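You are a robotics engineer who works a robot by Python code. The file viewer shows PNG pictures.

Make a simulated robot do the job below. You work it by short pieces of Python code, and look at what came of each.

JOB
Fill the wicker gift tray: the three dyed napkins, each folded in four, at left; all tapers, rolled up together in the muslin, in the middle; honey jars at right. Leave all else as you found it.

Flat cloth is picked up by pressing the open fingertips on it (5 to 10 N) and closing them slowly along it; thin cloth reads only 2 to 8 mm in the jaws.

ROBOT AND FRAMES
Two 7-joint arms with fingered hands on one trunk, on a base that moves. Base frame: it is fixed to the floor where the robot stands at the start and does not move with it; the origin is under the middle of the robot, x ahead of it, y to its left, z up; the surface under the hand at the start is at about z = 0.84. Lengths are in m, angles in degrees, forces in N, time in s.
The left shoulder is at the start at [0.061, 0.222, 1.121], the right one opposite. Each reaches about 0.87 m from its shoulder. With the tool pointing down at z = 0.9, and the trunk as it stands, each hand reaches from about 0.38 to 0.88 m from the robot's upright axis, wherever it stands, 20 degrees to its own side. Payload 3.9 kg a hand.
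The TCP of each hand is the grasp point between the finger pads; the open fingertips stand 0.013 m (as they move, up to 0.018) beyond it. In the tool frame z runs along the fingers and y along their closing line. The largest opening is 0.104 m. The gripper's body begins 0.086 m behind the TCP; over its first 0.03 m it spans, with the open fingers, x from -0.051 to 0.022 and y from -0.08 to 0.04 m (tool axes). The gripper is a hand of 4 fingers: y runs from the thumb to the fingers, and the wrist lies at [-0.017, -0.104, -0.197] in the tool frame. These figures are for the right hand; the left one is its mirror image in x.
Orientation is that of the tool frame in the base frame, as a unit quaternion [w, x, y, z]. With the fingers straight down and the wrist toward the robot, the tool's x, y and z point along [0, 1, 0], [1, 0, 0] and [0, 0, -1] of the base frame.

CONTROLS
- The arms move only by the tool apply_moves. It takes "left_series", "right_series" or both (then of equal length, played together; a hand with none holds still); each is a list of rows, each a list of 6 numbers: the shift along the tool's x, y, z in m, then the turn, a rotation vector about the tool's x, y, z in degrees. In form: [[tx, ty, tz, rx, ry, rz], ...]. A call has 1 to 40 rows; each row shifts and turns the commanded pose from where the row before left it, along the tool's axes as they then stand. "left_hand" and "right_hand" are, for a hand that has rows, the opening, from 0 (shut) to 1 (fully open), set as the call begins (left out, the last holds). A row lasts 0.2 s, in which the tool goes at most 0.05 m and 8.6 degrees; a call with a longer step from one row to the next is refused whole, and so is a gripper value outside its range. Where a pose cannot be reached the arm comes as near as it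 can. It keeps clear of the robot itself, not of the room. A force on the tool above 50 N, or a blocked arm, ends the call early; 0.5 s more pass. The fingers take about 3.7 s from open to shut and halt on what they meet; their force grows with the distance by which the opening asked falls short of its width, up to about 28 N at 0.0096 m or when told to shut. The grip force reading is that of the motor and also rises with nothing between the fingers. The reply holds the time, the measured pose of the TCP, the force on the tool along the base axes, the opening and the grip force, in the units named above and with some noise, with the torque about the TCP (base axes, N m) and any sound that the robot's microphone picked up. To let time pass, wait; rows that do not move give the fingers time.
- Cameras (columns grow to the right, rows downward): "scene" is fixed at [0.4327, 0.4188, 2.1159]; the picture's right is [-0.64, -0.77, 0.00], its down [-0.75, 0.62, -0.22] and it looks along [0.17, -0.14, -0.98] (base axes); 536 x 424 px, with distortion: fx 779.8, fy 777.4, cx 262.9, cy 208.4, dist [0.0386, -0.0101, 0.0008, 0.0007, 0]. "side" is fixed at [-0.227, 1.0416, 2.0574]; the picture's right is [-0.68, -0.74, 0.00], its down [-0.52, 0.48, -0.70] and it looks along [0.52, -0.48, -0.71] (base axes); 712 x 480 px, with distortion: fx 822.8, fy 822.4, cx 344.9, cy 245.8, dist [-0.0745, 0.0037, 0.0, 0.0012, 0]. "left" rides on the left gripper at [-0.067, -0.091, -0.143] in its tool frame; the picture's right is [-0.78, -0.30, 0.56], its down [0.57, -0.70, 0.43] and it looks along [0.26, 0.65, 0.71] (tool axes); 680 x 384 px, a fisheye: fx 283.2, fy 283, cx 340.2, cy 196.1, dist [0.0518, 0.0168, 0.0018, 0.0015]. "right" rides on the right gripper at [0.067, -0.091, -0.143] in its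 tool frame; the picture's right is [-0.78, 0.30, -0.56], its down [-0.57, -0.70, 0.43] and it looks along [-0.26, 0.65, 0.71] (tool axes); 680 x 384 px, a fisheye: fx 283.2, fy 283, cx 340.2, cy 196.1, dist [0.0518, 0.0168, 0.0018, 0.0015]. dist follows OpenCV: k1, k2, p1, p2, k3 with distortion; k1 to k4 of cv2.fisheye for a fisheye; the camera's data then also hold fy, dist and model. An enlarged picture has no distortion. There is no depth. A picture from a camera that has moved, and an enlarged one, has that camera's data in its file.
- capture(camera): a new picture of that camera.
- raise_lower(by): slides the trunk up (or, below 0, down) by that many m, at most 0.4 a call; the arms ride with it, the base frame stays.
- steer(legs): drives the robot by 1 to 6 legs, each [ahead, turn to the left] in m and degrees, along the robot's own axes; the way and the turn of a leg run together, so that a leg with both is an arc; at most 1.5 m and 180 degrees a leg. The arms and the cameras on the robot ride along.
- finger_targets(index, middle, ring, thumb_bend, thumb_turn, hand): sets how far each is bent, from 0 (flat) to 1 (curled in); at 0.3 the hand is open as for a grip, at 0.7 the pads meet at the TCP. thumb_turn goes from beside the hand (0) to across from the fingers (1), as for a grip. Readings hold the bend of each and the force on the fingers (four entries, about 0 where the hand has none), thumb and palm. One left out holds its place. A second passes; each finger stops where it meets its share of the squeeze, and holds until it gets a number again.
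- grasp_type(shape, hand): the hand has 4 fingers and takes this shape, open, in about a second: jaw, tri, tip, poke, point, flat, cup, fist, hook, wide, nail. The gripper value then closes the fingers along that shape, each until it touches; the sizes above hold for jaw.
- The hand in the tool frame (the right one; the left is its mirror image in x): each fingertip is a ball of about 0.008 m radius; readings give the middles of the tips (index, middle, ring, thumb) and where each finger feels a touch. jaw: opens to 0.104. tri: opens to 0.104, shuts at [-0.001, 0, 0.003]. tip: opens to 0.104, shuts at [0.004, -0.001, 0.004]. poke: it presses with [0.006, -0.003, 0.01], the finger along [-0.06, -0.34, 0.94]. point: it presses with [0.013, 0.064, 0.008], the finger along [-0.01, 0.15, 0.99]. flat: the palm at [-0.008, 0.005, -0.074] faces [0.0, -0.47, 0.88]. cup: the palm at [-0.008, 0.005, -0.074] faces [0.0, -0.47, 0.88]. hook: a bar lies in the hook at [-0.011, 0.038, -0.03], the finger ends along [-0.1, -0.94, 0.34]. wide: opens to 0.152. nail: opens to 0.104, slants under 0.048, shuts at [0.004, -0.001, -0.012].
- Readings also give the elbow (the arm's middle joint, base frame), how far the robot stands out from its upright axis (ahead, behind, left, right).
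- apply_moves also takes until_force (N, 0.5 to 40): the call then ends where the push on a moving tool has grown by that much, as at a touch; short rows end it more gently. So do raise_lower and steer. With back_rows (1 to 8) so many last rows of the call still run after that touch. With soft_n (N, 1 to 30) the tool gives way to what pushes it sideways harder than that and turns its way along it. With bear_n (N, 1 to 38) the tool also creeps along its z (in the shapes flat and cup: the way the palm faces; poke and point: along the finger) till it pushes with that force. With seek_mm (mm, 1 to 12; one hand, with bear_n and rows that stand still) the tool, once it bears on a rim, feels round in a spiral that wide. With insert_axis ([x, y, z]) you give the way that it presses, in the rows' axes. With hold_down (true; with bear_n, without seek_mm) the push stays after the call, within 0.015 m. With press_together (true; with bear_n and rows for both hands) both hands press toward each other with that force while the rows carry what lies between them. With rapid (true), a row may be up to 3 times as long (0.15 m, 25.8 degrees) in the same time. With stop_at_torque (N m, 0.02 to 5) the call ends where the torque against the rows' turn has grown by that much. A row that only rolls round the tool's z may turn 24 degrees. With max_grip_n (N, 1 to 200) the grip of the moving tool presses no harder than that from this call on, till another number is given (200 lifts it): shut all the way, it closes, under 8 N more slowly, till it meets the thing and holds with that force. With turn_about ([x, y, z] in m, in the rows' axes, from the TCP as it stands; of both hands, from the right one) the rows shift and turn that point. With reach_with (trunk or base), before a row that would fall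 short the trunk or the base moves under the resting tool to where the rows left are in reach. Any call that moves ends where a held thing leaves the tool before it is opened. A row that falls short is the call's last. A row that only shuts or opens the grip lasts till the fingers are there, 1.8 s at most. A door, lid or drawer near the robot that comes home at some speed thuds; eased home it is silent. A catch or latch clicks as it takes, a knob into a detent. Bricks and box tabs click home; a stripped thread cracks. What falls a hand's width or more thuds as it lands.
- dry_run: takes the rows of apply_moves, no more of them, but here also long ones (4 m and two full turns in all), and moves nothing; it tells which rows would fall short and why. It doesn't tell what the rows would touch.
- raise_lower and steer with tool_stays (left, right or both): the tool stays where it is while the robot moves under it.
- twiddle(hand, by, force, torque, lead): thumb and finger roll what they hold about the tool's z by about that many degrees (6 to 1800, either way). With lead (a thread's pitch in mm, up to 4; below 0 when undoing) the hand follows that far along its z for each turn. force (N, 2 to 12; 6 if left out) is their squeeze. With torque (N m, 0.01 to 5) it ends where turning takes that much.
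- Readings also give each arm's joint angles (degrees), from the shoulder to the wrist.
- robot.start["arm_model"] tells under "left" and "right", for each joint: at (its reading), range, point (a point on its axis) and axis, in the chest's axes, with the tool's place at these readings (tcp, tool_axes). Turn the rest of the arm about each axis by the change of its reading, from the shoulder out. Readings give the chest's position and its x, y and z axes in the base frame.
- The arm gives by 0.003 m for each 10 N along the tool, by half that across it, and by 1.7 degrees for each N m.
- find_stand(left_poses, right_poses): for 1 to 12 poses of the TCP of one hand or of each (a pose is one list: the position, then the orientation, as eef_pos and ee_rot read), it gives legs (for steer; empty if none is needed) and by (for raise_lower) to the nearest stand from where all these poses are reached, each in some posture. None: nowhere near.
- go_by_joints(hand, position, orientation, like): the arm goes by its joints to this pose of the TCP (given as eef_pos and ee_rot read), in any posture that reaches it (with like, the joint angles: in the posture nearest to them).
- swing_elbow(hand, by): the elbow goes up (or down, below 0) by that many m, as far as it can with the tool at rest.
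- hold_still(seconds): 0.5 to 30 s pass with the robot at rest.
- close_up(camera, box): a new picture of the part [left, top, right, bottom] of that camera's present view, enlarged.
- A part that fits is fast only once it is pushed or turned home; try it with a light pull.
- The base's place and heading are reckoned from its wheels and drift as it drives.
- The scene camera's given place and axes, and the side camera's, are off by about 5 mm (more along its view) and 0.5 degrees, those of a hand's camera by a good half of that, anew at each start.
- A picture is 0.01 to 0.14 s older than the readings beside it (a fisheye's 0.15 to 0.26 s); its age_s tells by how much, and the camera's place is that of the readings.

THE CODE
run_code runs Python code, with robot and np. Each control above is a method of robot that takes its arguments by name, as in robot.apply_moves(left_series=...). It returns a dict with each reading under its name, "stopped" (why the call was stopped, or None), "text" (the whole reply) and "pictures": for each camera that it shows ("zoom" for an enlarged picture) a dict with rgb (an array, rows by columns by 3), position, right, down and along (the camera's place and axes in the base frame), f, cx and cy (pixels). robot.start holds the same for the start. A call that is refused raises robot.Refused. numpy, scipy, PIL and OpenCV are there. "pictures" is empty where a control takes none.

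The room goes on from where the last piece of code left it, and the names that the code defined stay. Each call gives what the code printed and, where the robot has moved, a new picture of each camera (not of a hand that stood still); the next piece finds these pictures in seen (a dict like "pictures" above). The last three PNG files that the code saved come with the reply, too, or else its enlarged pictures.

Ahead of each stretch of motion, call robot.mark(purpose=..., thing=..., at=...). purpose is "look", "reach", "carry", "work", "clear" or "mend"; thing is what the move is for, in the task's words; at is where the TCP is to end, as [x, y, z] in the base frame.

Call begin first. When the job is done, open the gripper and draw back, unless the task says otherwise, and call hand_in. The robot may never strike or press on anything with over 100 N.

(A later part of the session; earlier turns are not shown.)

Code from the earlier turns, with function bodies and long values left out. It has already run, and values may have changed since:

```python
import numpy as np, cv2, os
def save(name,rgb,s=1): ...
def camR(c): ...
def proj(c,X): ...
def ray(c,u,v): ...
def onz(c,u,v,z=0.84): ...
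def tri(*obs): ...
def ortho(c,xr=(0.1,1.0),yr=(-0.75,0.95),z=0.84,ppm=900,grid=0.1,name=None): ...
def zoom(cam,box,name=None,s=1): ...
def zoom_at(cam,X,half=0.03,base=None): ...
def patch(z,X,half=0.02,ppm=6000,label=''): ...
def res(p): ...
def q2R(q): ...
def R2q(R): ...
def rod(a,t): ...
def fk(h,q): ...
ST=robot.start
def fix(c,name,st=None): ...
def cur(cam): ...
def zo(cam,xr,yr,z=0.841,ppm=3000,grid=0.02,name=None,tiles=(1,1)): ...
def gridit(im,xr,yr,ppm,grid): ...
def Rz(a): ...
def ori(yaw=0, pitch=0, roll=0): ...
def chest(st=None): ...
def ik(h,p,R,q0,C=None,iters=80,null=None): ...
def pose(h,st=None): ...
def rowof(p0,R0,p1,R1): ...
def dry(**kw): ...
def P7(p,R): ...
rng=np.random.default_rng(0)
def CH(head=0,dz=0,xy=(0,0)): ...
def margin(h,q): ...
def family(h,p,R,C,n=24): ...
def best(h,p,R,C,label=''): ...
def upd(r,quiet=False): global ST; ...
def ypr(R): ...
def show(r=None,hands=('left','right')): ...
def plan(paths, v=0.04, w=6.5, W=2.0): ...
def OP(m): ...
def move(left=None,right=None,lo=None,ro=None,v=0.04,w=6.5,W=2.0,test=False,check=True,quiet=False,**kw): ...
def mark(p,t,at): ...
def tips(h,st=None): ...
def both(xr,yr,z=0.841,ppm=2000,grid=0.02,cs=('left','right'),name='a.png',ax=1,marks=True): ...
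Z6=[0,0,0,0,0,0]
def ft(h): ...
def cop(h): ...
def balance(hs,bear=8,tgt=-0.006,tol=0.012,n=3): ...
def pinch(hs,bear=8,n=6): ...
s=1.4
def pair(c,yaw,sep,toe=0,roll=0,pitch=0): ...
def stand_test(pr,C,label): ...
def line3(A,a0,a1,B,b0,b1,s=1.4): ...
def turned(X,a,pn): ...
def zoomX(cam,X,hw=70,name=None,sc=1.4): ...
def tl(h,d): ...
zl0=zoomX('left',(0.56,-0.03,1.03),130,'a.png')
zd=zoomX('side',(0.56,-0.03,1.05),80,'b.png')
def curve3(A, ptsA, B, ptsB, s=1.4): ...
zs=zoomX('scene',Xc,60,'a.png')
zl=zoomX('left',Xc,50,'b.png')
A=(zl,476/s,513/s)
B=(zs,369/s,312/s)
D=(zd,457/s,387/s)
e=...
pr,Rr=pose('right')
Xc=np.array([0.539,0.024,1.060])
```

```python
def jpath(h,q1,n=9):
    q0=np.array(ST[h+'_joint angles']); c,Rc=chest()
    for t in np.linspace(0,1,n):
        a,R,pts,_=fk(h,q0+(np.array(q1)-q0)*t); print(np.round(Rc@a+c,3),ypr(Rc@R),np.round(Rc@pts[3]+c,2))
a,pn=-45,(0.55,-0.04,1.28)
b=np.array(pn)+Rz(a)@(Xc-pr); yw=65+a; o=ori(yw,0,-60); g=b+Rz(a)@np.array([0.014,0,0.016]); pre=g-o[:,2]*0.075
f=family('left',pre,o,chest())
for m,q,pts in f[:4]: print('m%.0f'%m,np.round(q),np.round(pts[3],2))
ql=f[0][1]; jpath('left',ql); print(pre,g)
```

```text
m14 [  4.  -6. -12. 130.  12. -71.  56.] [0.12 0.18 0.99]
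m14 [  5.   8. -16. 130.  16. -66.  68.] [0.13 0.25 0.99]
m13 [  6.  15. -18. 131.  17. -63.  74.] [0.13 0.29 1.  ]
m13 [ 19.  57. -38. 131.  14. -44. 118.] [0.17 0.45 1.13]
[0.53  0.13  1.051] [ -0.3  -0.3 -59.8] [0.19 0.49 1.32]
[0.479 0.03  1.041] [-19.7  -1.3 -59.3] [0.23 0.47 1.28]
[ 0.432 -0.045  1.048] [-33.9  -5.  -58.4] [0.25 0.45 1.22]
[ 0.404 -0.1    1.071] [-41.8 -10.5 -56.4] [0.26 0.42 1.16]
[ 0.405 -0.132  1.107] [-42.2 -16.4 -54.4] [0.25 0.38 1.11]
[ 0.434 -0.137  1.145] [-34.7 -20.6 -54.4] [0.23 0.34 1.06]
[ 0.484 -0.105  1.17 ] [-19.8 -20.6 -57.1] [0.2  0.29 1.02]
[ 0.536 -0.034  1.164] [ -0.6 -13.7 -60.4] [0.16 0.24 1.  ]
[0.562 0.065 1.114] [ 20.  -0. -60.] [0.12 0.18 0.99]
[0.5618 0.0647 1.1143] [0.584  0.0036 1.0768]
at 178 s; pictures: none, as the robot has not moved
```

```python
a,pn=-60,(0.55,-0.04,1.28)
b=np.array(pn)+Rz(a)@(Xc-pr); yw=65+a; o=ori(yw,0,-48); g=b+Rz(a)@np.array([0.014,0,0.016]); pre=g-o[:,2]*0.06+[0,0.02,-0.02]
print(b,g,pre)
ok=move(right=[(pn,Rz(a)@Rr),(pn,Rz(a)@Rr)],left=[(pre,o),(g,o)],test=True)
if ok:
    move(right=[(pn,Rz(a)@Rr)],left=[(pre,o)],w=5)
    upd(robot.hold_still(seconds=1.5),True)
    zl=zoomX('left',b,70,'a.png'); zs=zoomX('scene',b,55,'b.png'); zd=zoomX('side',b,40,'c.png')
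```

```text
[0.5871 0.0055 1.0608] [ 0.5941 -0.0067  1.0768] [0.5903 0.0578 1.0969]
13 rows; every row is in reach
t 180.9 stopped: None base [-0.0, 0.0014, 0.1] chest z 1.2793
  left [0.5906 0.0581 1.0971] ypr [  5.2  -0.  -48.1] F [ 0.9  3.1 -0.6] open 0.0348 grip 0.1 ff [0.0, 0.0, 0.0, 0.0, 0.1, 0.0] 
      q [ 127   57 -139  118  162   18   27] elbow [0.29 0.34 1.48]
  right [ 0.5498 -0.0392  1.2805] ypr [-59.9  -0.2  45.3] F [-0.1 -0.3 -0.1] open 0.0 grip 27.9 ff [0.1, 0.1, 0.1, 0.1, 0.0, 0.0] 
      q [  88   54  -52  116 -130  108  -39] elbow [ 0.34 -0.36  1.35]
  | left joints allow a turn about the tool's z of: [30.0, -10.0]
  | right joints allow a turn about the tool's z of: [250.0, -110.0]
at 183 s; pictures: scene, right, left, side, a.png, b.png, c.png
```

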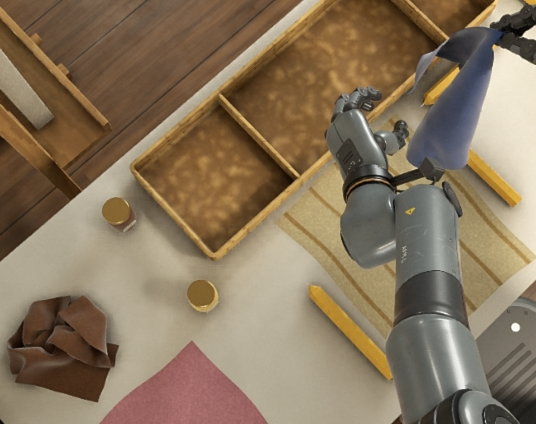

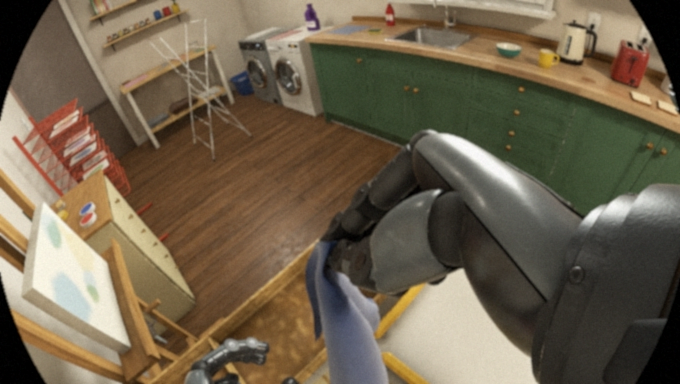

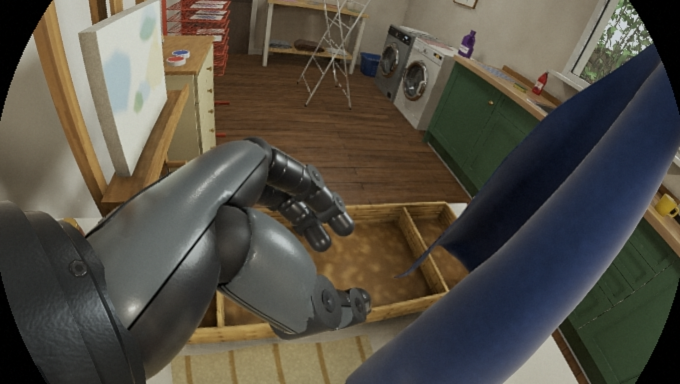

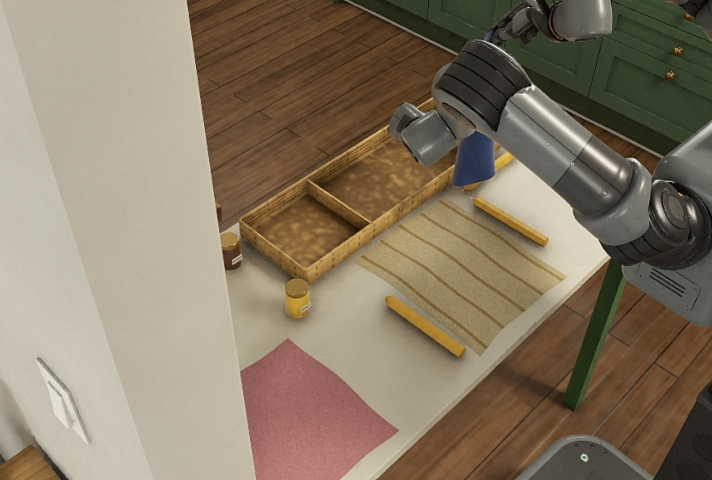

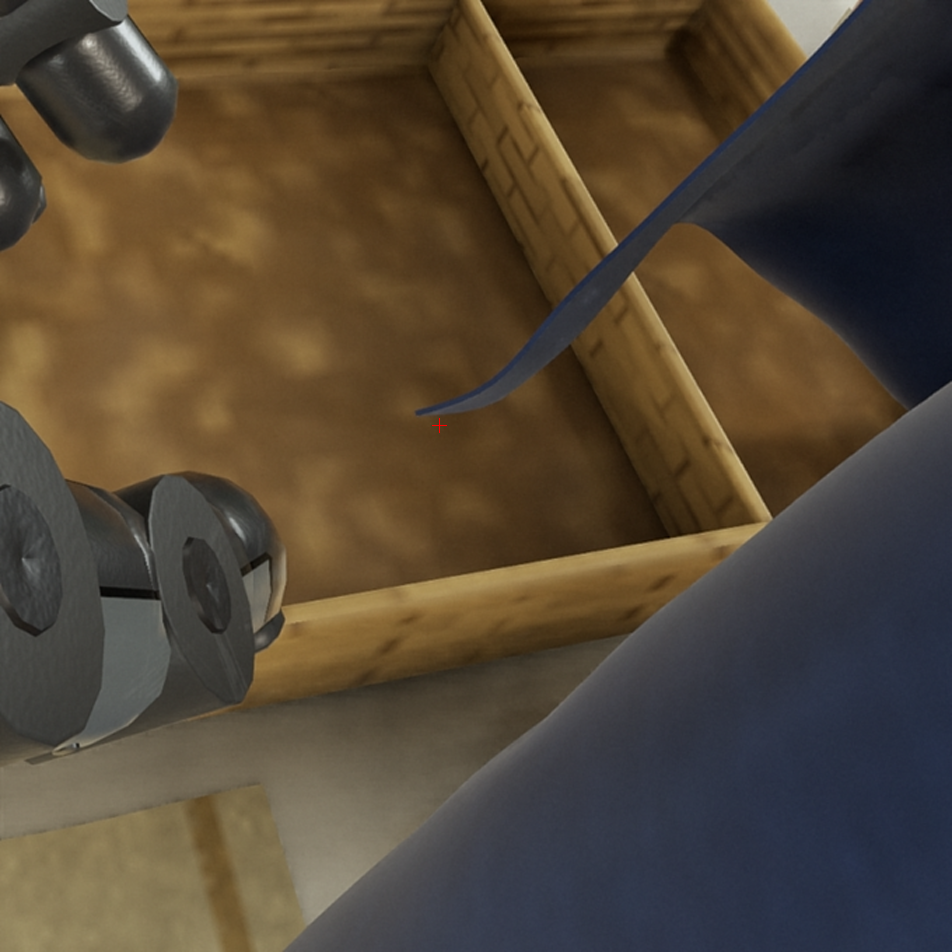

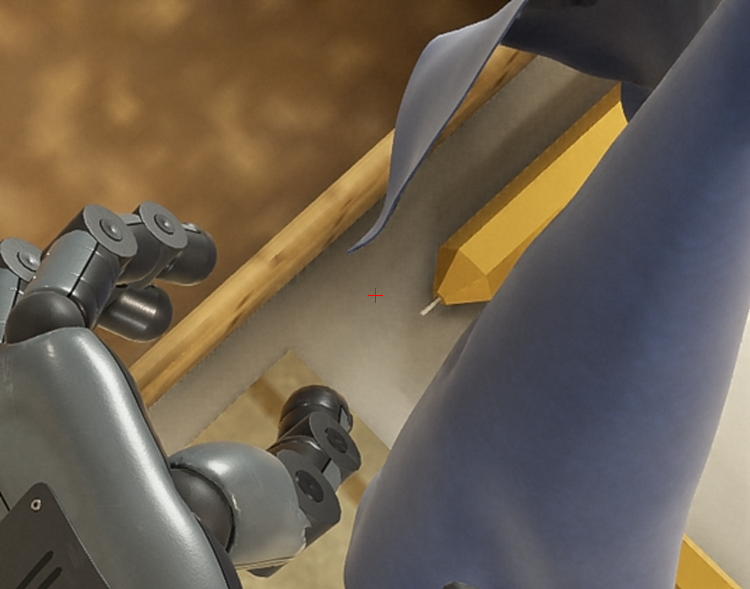

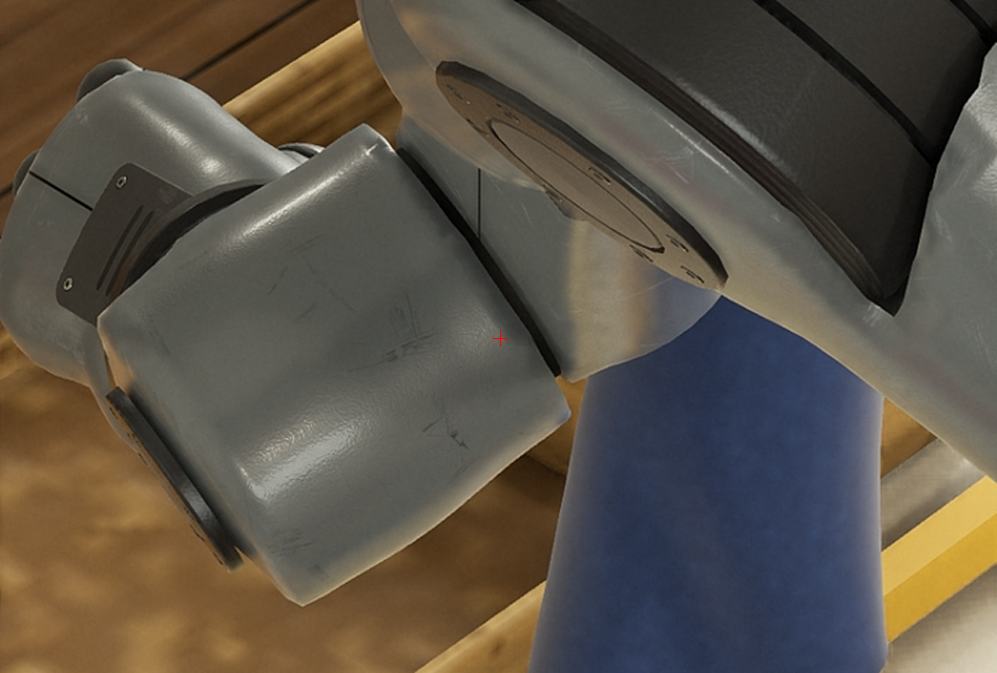

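```python
print('tips in scene',proj(zs,tips('left'))*s); print('tips in left',proj(zl,tips('left'))*s)
p,R=pose('left')
# shift the left camera with the hand by the offset that the scene camera shows on the fingertips
off=[]
for t_,uv in[(tips('left')[0],(190,254)),(tips('left')[1],(147,312)),(tips('left')[3],(313,413))]:
    d=ray(zs,uv[0]/s,uv[1]/s); X=zs['position']+d*((t_-zs['position'])@d); off.append(X-t_)
off=np.mean(off,0); print('offset',off)
zl2=dict(zl); zl2['position']=zl['position']+off
X,e=tri((zl2,416/s,413/s),(zs,348/s,252/s)); print(X,e,'tool',R.T@(X-p-off))
for X,e in curve3(zl2,[(490,385),(560,310),(680,190),(800,70)],zs,[(348,252),(380,235),(405,185),(440,130),(480,70),(522,0)]): print('edge',R.T@(X-p-off),e)
X,e=tri((zl2,685/s,225/s),(zs,440/s,35/s)); print('lobe',R.T@(X-p-off),e)
```

```text
tips in scene [[196.3886 269.8385]
 [154.8971 321.9145]
 [109.2276 520.6196]
 [323.8661 430.2266]]
tips in left [[ 119.8822   68.09  ]
 [  -3.4179  154.0195]
 [-470.8319  339.7939]
 [ 206.3769  512.2826]]
offset [ 0.0041 -0.0006  0.0009]
[ 0.6045 -0.0054  1.0394] [0.0002, 0.0002] tool [0.0013 0.0041 0.0861]
edge [-0.0122 -0.0007  0.0788] [0.0001, 0.0001]
edge [-0.027   0.001   0.0728] [0.0001, 0.0001]
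edge [-0.0499  0.0024  0.0635] [0.0, 0.0]
edge [-0.0704  0.0024  0.0518] [0.0, 0.0]
lobe [-0.0414  0.0288  0.136 ] [0.0003, 0.0003]
at 183 s; pictures: none, as the robot has not moved
```

```python
Lp=[(tl('left',(-0.014,0.003,0.05)),None),(tl('left',(-0.015,0.005,0.088)),None)]
move(left=Lp,v=0.02,lo=0.028)
zl=zoomX('left',pose('left')[0],70,'a.png'); zs=zoomX('scene',pose('left')[0],45,'b.png')
```

```text
t 184.6 stopped: None base [-0.0, 0.0014, 0.1] chest z 1.2792
  left [ 0.6023 -0.0172  1.0489] ypr [  5.2  -0.  -48.1] F [ 0.9  2.9 -0.6] open 0.0285 grip 0.1 ff [0.0, 0.0, 0.0, 0.0, 0.0, 0.0] 
      q [ 124   35 -139  110  164   28   40] elbow [0.33 0.24 1.46]
  | left joints allow a turn about the tool's z of: [330.0, -10.0]
at 185 s; pictures: scene, left, side, a.png, b.png
```

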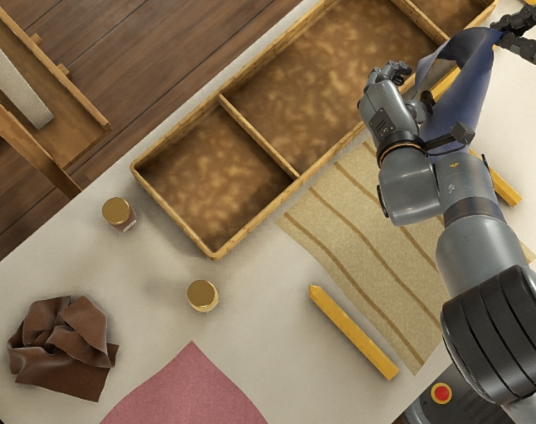

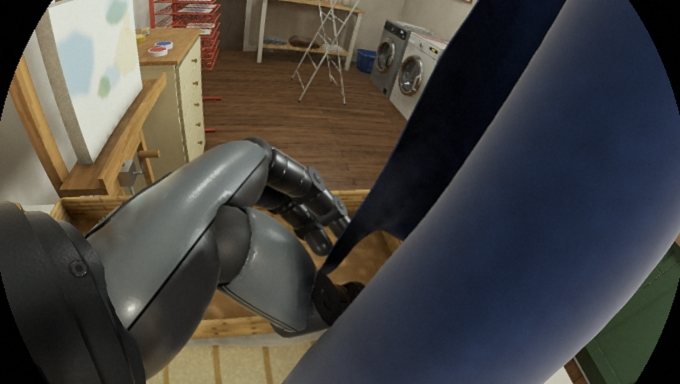

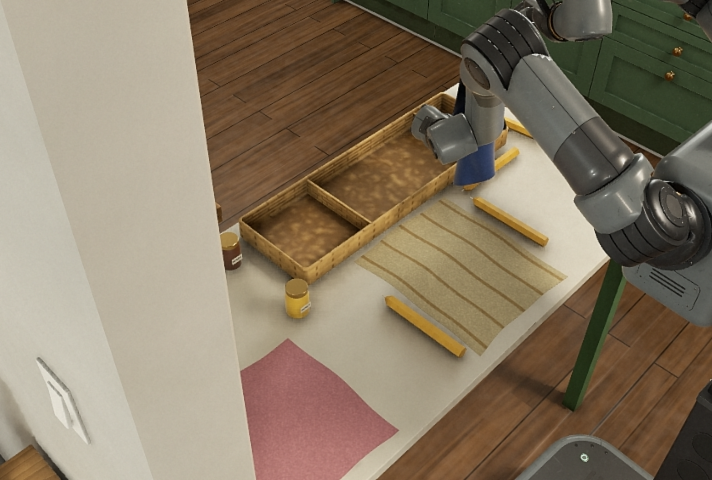

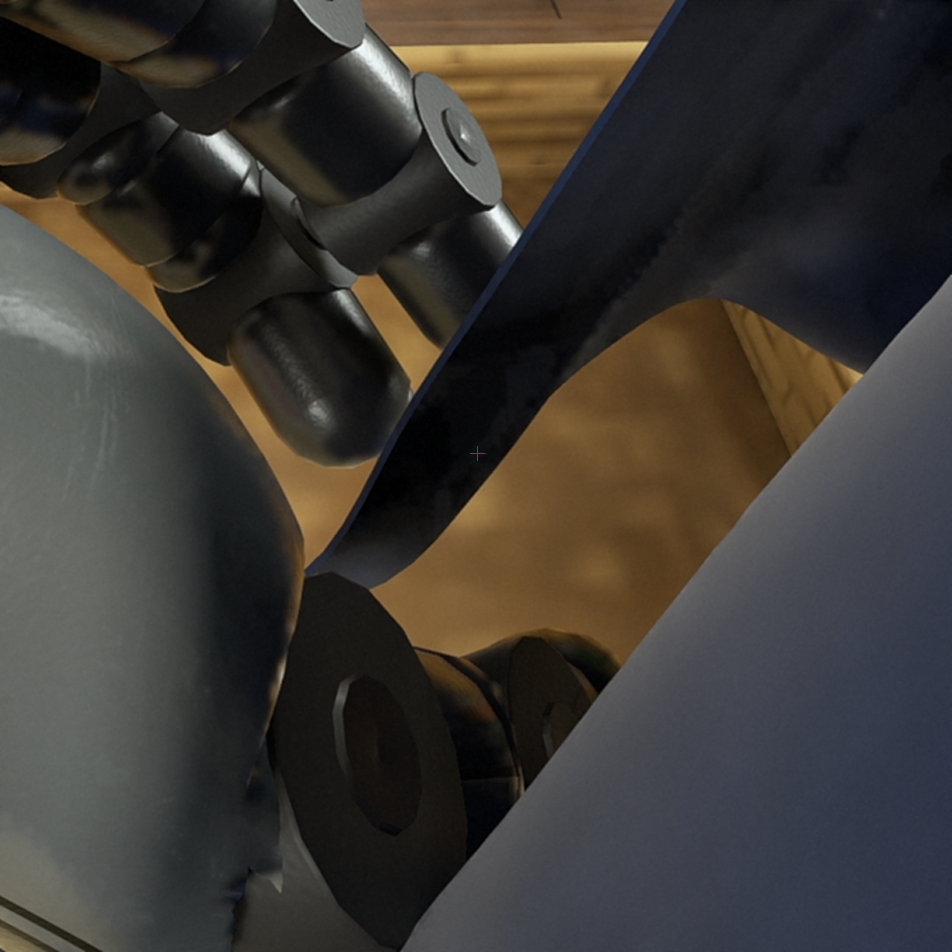

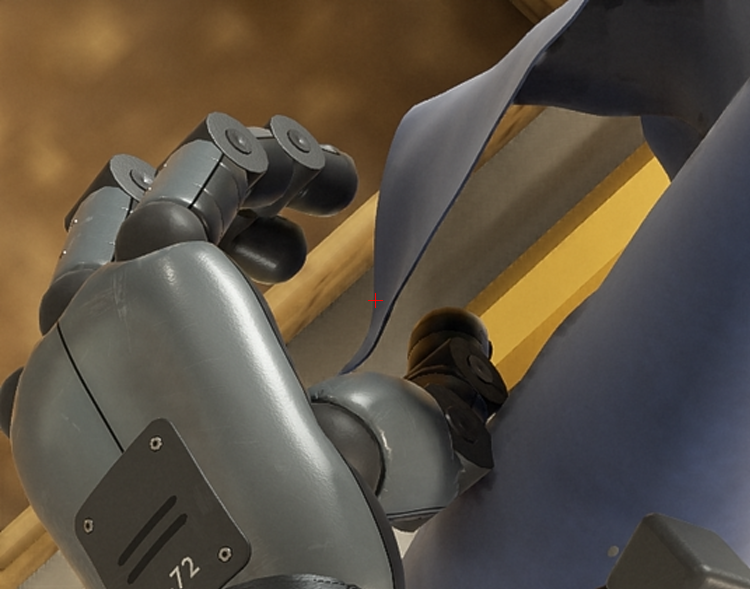

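```python
upd(robot.apply_moves(left_series=[Z6]*6,left_hand=0),True); show(None,('left',)); print(ST['left_fingertips'])
mark('work','blue napkin',(0.50,-0.02,1.17))
Lp=[((0.59,0.04,1.11),ori(3,0,-40)),((0.54,0.03,1.18),ori(0,0,-25))]
Rp=[((0.55,-0.10,1.24),ori(-30,0,38)),((0.54,-0.185,1.18),ori(0,0,25))]
if move(left=Lp,right=Rp,test=True):
    move(left=Lp,right=Rp,v=0.03,w=5)
    zoom('side',[380,0,640,230],'c.png',1.4)
```

```text
t 188.6 stopped: None base [-0.0, 0.0014, 0.1] chest z 1.2792
  left [ 0.6024 -0.017   1.049 ] ypr [  5.2  -0.  -48.1] F [ 1.1  2.9 -0.5] open 0.0 grip 27.8 ff [0.0, 0.0, 0.0, 0.0, 0.0, 0.1] 
      q [ 124   35 -139  110  164   28   40] elbow [0.33 0.24 1.46]
  | left joints allow a turn about the tool's z of: [330.0, -10.0]
[[-0.0067, 0.0021, 0.0037], [0.011, -0.0016, 0.0039], [0.0298, -0.0055, -0.0643], [0.001, -0.0038, 0.0027]]
12 rows; left hand would fall short: row 8, 9, 10, 11 (row 8: joint 3, 5 at its end (1 is at the shoulder); short by 0.019 m and 4.0 degrees; another posture of the arm reaches the last pose; with reach_with the robot looks for a place from which the rows are in reach)
at 189 s; pictures: scene, left, side
```

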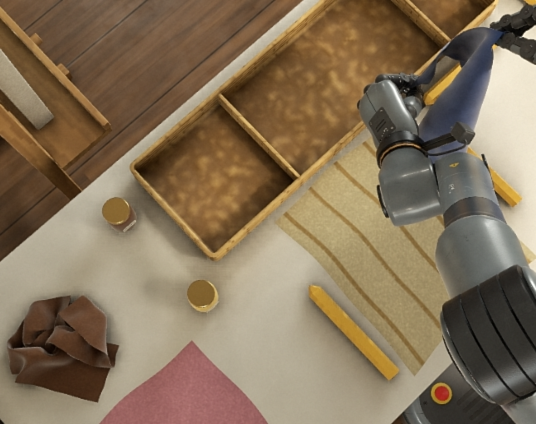

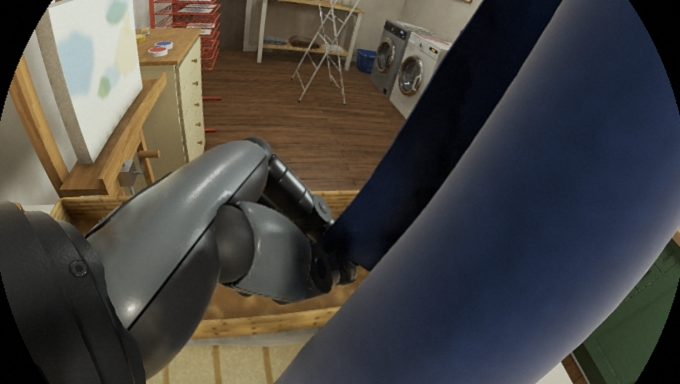

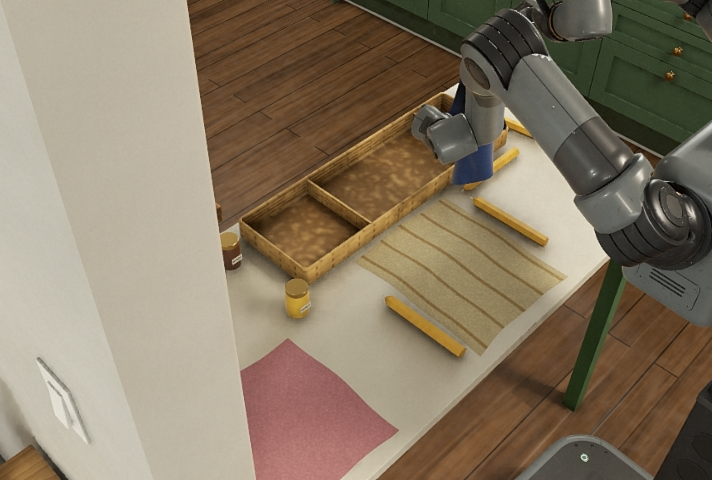

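```python
def swivels(h,p,R,C,sg,n=40):
    out=[]
    for i in range(n):
        s_=1 if h=='left' else -1
        q0=np.array([rng.uniform(0,150),rng.uniform(10,100),rng.uniform(-140,0),rng.uniform(80,130),s_*rng.uniform(20,150),sg*rng.uniform(20,90),s_*rng.uniform(0,130)])
        q,e,pts=ik(h,p,R,q0,C,iters=40)
        if e<1e-3 and q[5]*sg>0: out.append(q)
    return out
def jdev(h,q1,ref=None):
    q0=np.array(ST[h+'_joint angles']); c,Rc=chest(); Pp=np.array([Rc@fk(h,q0+(q1-q0)*t)[0]+c for t in np.linspace(0,1,15)])
    L=Pp[0]+np.linspace(0,1,15)[:,None]*(Pp[-1]-Pp[0]); return np.linalg.norm(Pp-L,axis=1).max(),Pp
Rn=np.array([0.56,-0.15,1.20]); res_=[]
for tp in[(0.56,0.05,1.18),(0.58,0.04,1.15)]:
  for o in[ori(0,0,-25),ori(0,0,-10),ori(-15,0,-25)]:
    for q in swivels('left',tp,o,chest(),-1,14):
        d,Pp=jdev('left',q); dist=np.linalg.norm(Pp-Rn,axis=1); res_.append((d,dist.min(),dist.max(),tp,o,q))
res_.sort(key=lambda t:t[0])
for r_ in res_[:8]: print(np.round(r_[:3],3),r_[3],ypr(r_[4]),np.round(r_[5]),'m',round(margin('left',r_[5]).min()))
```

```text
[0.022 0.169 0.205] (0.56, 0.05, 1.18) [-15.   0. -25.] [ 139.   66. -137.  123.   99.  -13.   68.] m 10
[0.027 0.166 0.205] (0.56, 0.05, 1.18) [-15.   0. -25.] [ 136.   68. -134.  124.   96.  -16.   70.] m 13
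[0.034 0.168 0.205] (0.58, 0.04, 1.15) [-15.   0. -25.] [ 128.   64. -131.  120.   85.  -13.   78.] m 16
[0.039 0.171 0.205] (0.56, 0.05, 1.18) [  0.   0. -25.] [ 138.   68. -137.  128.   63.  -23.  112.] m 10
[0.041 0.174 0.205] (0.58, 0.04, 1.15) [  0.   0. -25.] [ 132.   63. -138.  123.   53.  -19.  122.] m 9
[0.047 0.157 0.205] (0.56, 0.05, 1.18) [-15.   0. -25.] [ 126.   73. -122.  124.   90.  -23.   71.] m 20
[0.062 0.166 0.205] (0.56, 0.05, 1.18) [  0.   0. -25.] [ 127.   74. -124.  129.   65.  -31.  105.] m 15
[0.063 0.168 0.205] (0.56, 0.05, 1.18) [  0.   0. -10.] [ 138.   62. -130.  126.   76.  -38.   99.] m 17
at 189 s; pictures: none, as the robot has not moved
```

```python
move(right=[((0.555,-0.105,1.245),ori(-30,0,38)),((0.56,-0.15,1.19),ori(0,0,25))],v=0.03,w=6)
def gbj(h,p,R,like,quiet=False):
    r=upd(robot.go_by_joints(hand=h,position=[float(x) for x in p],orientation=[float(x) for x in R2q(R)],like=[float(x) for x in like]),True)
    if not quiet: show(r,(h,))
gbj('left',(0.56,0.05,1.18),ori(-15,0,-25),[126,73,-122,124,90,-23,71])
upd(robot.swing_elbow(hand='left',by=-0.28))
zoom('side',[380,0,640,230],'c.png',1.4)
```

```text
t 191.7 stopped: None base [-0.0, 0.0014, 0.1] chest z 1.2797
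  right [ 0.5598 -0.1505  1.1892] ypr [ 0.2  0.  25.1] F [-0.5  0.  -0.5] open 0.0 grip 27.9 ff [0.1, 0.0, 0.0, 0.0, 0.1, 0.0] 
      q [  61   86  -48  108  -89   53 -132] elbow [ 0.21 -0.48  1.32]
  | right joints allow a turn about the tool's z of: [340.0, -20.0]
Traceback (most recent call last):
  File "code79", line 6, in <module>
    gbj('left',(0.56,0.05,1.18),ori(-15,0,-25),[126,73,-122,124,90,-23,71])
    ~~~^^^^^^^^^^^^^^^^^^^^^^^^^^^^^^^^^^^^^^^^^^^^^^^^^^^^^^^^^^^^^^^^^^^^
  File "code79", line 4, in gbj
    r=upd(robot.go_by_joints(hand=h,position=[float(x) for x in p],orientation=[float(x) for x in R2q(R)],like=[float(x) for x in like]),True)
          ~~~~~~~~~~~~~~~~~~^^^^^^^^^^^^^^^^^^^^^^^^^^^^^^^^^^^^^^^^^^^^^^^^^^^^^^^^^^^^^^^^^^^^^^^^^^^^^^^^^^^^^^^^^^^^^^^^^^^^^^^^^^^^
Refused: it found no way there; nothing moved
at 192 s; pictures: scene, right, side
```

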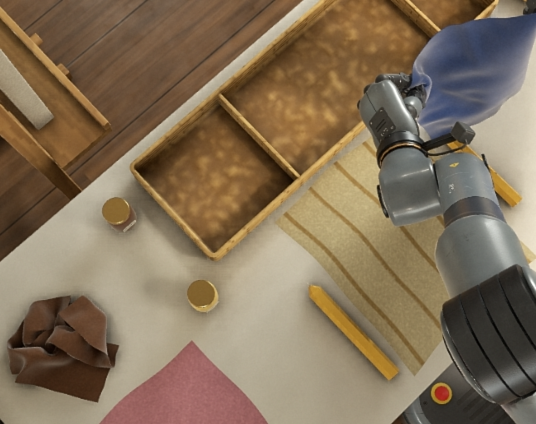

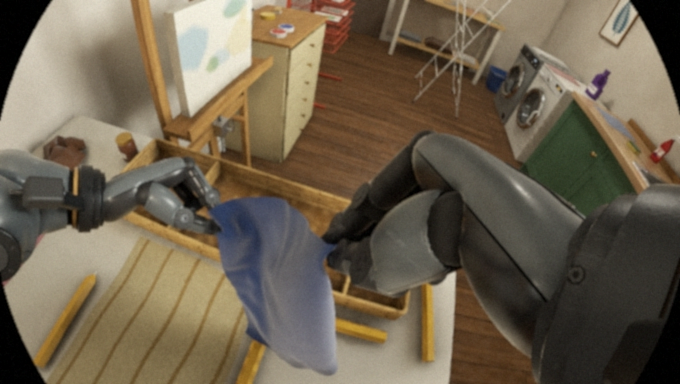

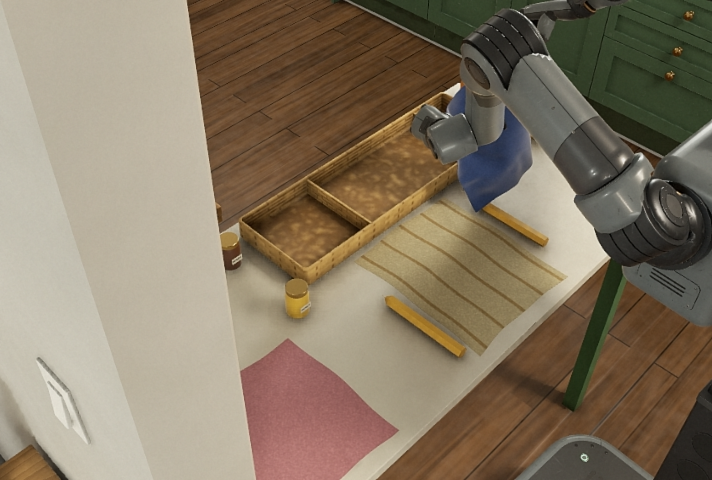

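```python
def jwps(h,q1,n=8,q0=None):
    q0=np.array(ST[h+'_joint angles']) if q0 is None else np.array(q0); c,Rc=chest(); out=[]
    for t in np.linspace(0,1,n+1)[1:]:
        a,R,_,_=fk(h,q0+(np.array(q1)-q0)*t); out.append((Rc@a+c,Rc@R))
    return out
print(ST['left_joint angles'])
for q1 in([126,73,-122,124,90,-23,71],[136,68,-134,124,96,-16,70],[120,62,-112,116,120,-35,50]):
    w_=jwps('left',q1); print([ (np.round(p,2).tolist(),ypr(R).tolist()) for p,R in w_[1::2]])
    move(left=w_,test=True)
    move(left=w_+[((0.52,0.03,1.15),ori(0,0,-15)),((0.45,-0.13,0.99),ori(0,0,-10)),((0.40,-0.13,0.87),ori(0,0,0))],right=[(None,None)]*8+[((0.52,-0.2,1.15),ori(0,0,15)),((0.45,-0.36,0.99),ori(0,0,10)),((0.40,-0.36,0.87),ori(0,0,0))],test=True)
```

```text
[124.2, 34.6, -139.0, 109.9, 164.0, 28.2, 39.5]
[([0.57, -0.03, 1.08], [-6.0, 4.7, -48.2]), ([0.55, -0.02, 1.11], [-13.9, 6.3, -44.0]), ([0.55, 0.01, 1.14], [-17.0, 5.1, -35.7]), ([0.56, 0.05, 1.18], [-14.9, 0.1, -24.9])]
9 rows; every row is in reach
21 rows; every row is in reach
[([0.58, -0.02, 1.08], [-4.2, 2.9, -46.6]), ([0.56, -0.0, 1.11], [-11.1, 4.4, -41.9]), ([0.56, 0.02, 1.14], [-14.5, 4.1, -34.3]), ([0.56, 0.05, 1.17], [-14.4, 1.1, -25.0])]
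8 rows; every row is in reach
20 rows; every row is in reach
[([0.56, -0.05, 1.06], [-6.3, 7.7, -47.1]), ([0.53, -0.05, 1.08], [-16.0, 12.5, -43.6]), ([0.51, -0.03, 1.11], [-22.1, 15.5, -36.7]), ([0.51, 0.0, 1.14], [-23.4, 16.8, -26.3])]
10 rows; every row is in reach
24 rows; every row is in reach
at 194 s; pictures: scene, side
```

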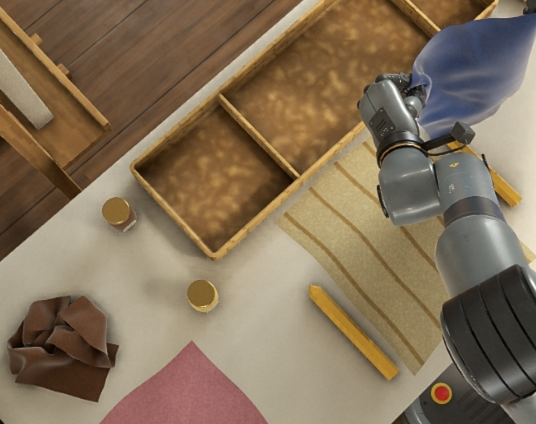

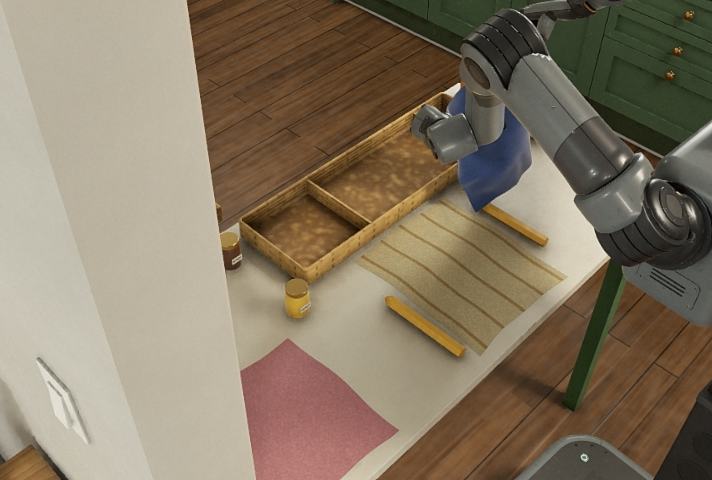

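```python
w_=jwps('left',[126,73,-122,124,90,-23,71])
move(left=w_+[((0.56,0.06,1.19),ori(-5,0,-22))],v=0.03,w=5)
if ST['left_elbow'][2]>1.3: upd(robot.swing_elbow(hand='left',by=-0.25))
zoom('side',[380,0,640,230],'c.png',1.4)
```

```text
t 197.1 stopped: None base [-0.0, 0.0014, 0.1] chest z 1.2795
  left [0.5602 0.0607 1.1898] ypr [ -5.    0.2 -22.1] F [ 0.3  1.6 -0.3] open 0.0 grip 27.7 ff [0.1, 0.0, 0.0, 0.1, 0.1, 0.0] 
      q [ 129   74 -124  128   76  -30   90] elbow [0.23 0.4  1.47]
  | left joints allow a turn about the tool's z of: [20.0, -140.0]
t 199.8 stopped: None base [-0.0, 0.0014, 0.1] chest z 1.2798
  left [0.5604 0.0598 1.1905] ypr [ -5.    0.2 -22.2] F [-0.1  1.7 -0.3] open 0.0 grip 28.3 ff [0.1, 0.0, 0.1, 0.0, 0.0, 0.0] 
      q [ 52  57 -35 125  60 -78  71] elbow [0.28 0.42 1.22]
  right [ 0.56   -0.1498  1.1901] ypr [ 0.2 -0.  25.2] F [-0.5  0.6 -0.3] open 0.0 grip 28.0 ff [0.0, 0.1, 0.0, 0.0, 0.1, 0.0] 
      q [  61   86  -48  108  -89   53 -132] elbow [ 0.21 -0.48  1.32]
at 200 s; pictures: scene, left, side, c.png
```

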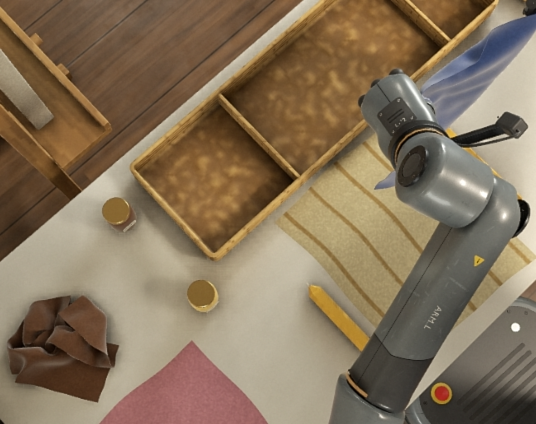

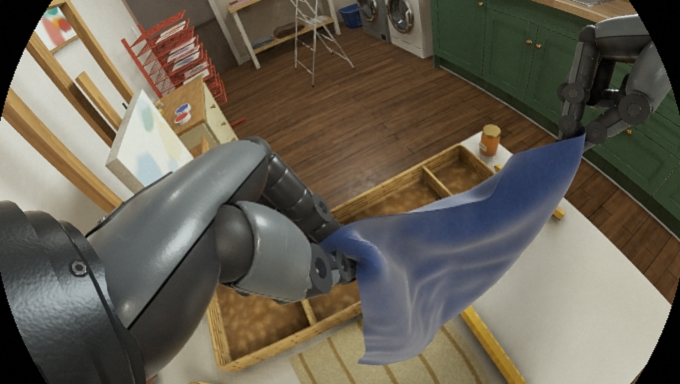

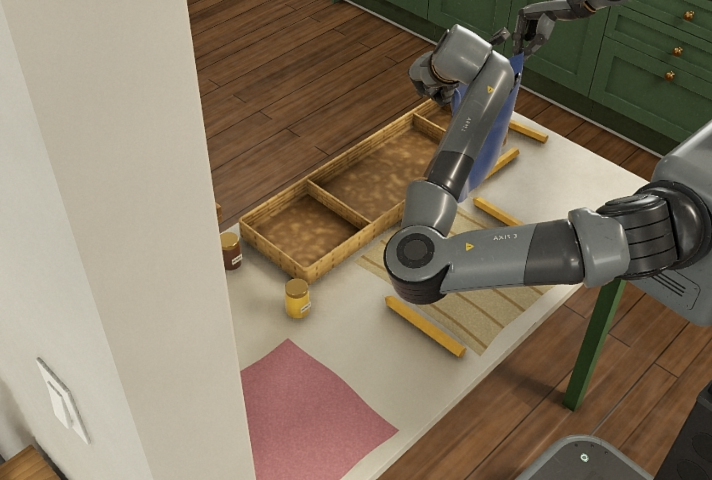

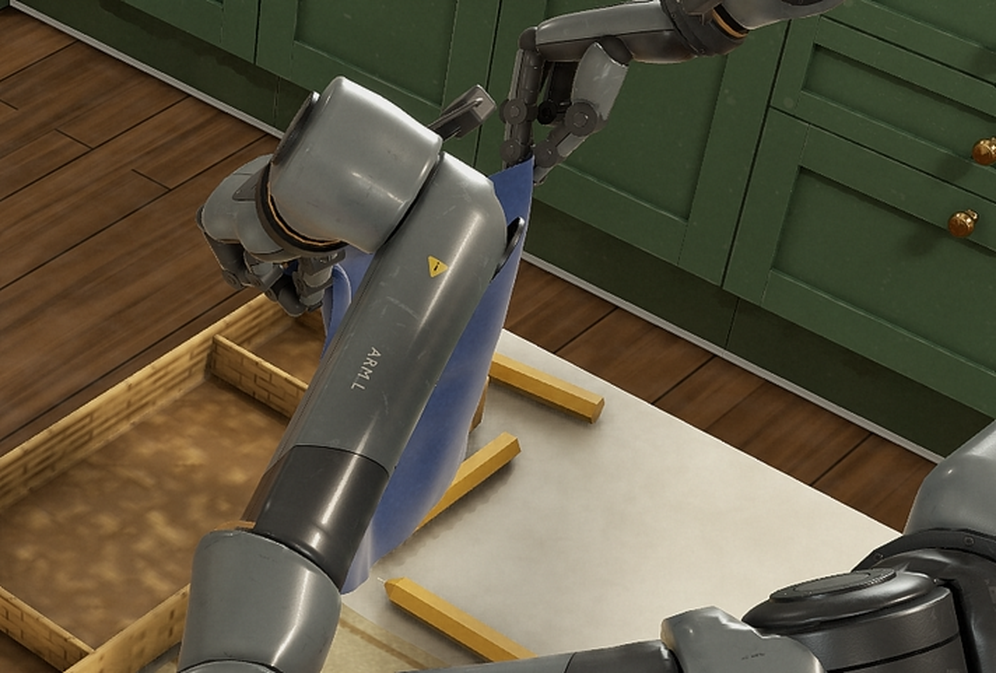

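```python
zr=fix(zoom('right',[90,150,420,384],'a.png',1.4),'right'); zl=fix(zoom('left',[290,110,620,384],'b.png',1.4),'left'); zs=fix(zoom('scene',[360,0,536,200],'c.png',1.6),'scene')
```

```text
at 200 s; pictures: a.png, b.png, c.png
```

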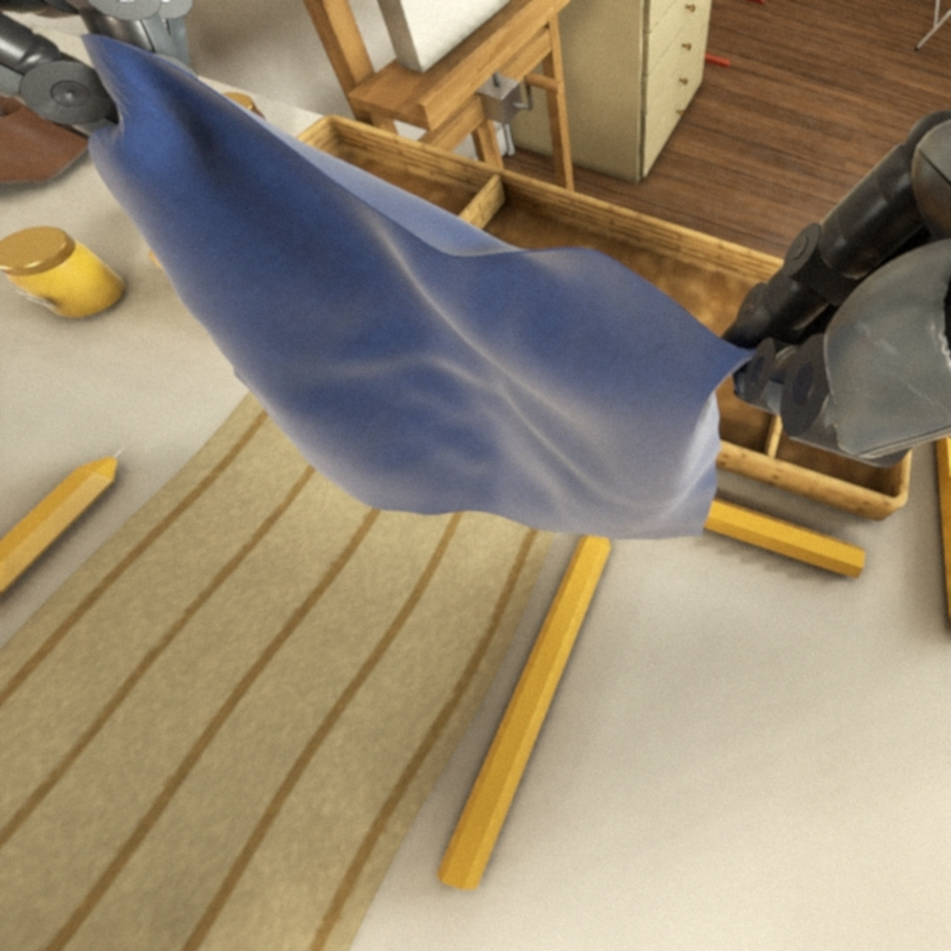

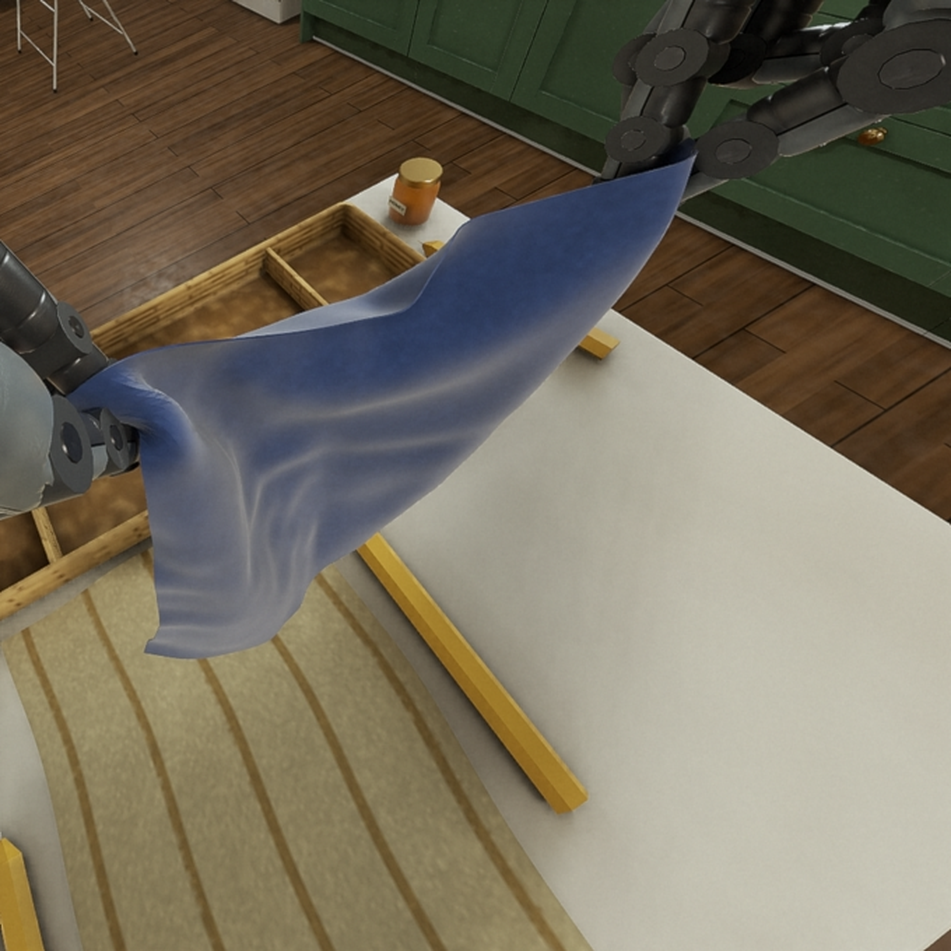

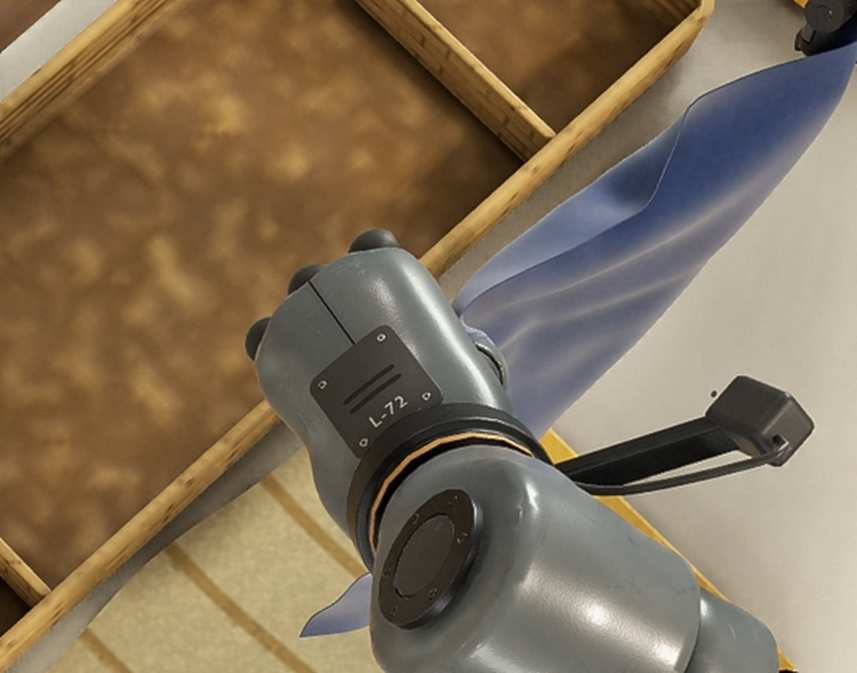

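```python
def pairs(seq,yaw=0):
    L=[];R=[]
    for it in seq:
        c,sep,roll=it[:3]; ex=it[3] if len(it)>3 else {}
        pr=pair(c,ex.get('yaw',yaw),sep,ex.get('toe',0),roll,ex.get('pitch',0)); v=(ex['v'],) if 'v' in ex else ()
        L.append(pr['left']+v); R.append(pr['right']+v)
    return dict(left=L,right=R)
seq=[((0.47,-0.20,1.18),0.23,25),((0.39,-0.25,1.13),0.24,25),((0.55,-0.25,0.975),0.24,15),((0.41,-0.25,0.862),0.24,8)]
for k in(2,3,4): move(**pairs(seq[:k]),test=True)
```

```text
10 rows; right hand would fall short: row 10 (row 10: joint 7 at its end (1 is at the shoulder); short by 0.01 m and 0.0 degrees; another posture of the arm reaches the last pose; with reach_with the robot looks for a place from which the rows are in reach)
16 rows; right hand would fall short: row 10 (row 10: joint 7 at its end (1 is at the shoulder); short by 0.018 m and 1.0 degrees; another posture of the arm reaches the last pose; with reach_with the robot looks for a place from which the rows are in reach)
20 rows; right hand would fall short: row 10 (row 10: joint 7 at its end (1 is at the shoulder); short by 0.035 m and 2.0 degrees; another posture of the arm reaches the last pose; with reach_with the robot looks for a place from which the rows are in reach)
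at 200 s; pictures: scene, side
```

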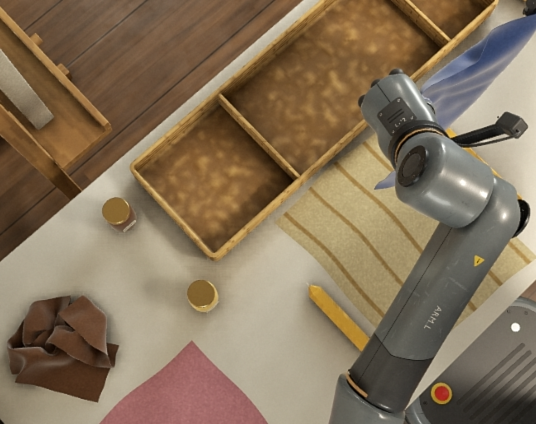

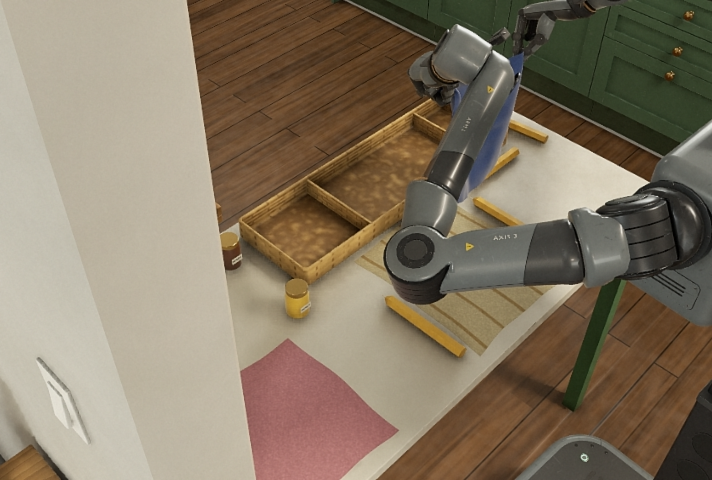

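```python
seq=[((0.55,-0.16,1.18),0.23,22),((0.555,-0.25,1.125),0.24,20),((0.385,-0.25,0.975),0.24,12),((0.52,-0.25,0.862),0.24,5)]
for k in(2,3,4): move(**pairs(seq[:k]),test=True)
```

```text
8 rows; every row is in reach
14 rows; right hand would fall short: row 11, 12, 13 (row 11: joint 7 at its end (1 is at the shoulder); short by 0.019 m and 1.0 degrees; another posture of the arm reaches the last pose; with reach_with the robot looks for a place from which the rows are in reach)
18 rows; right hand would fall short: row 11, 12 (row 11: joint 7 at its end (1 is at the shoulder); short by 0.03 m and 1.0 degrees; another posture of the arm reaches the last pose; with reach_with the robot looks for a place from which the rows are in reach)
at 200 s; pictures: scene, side
```

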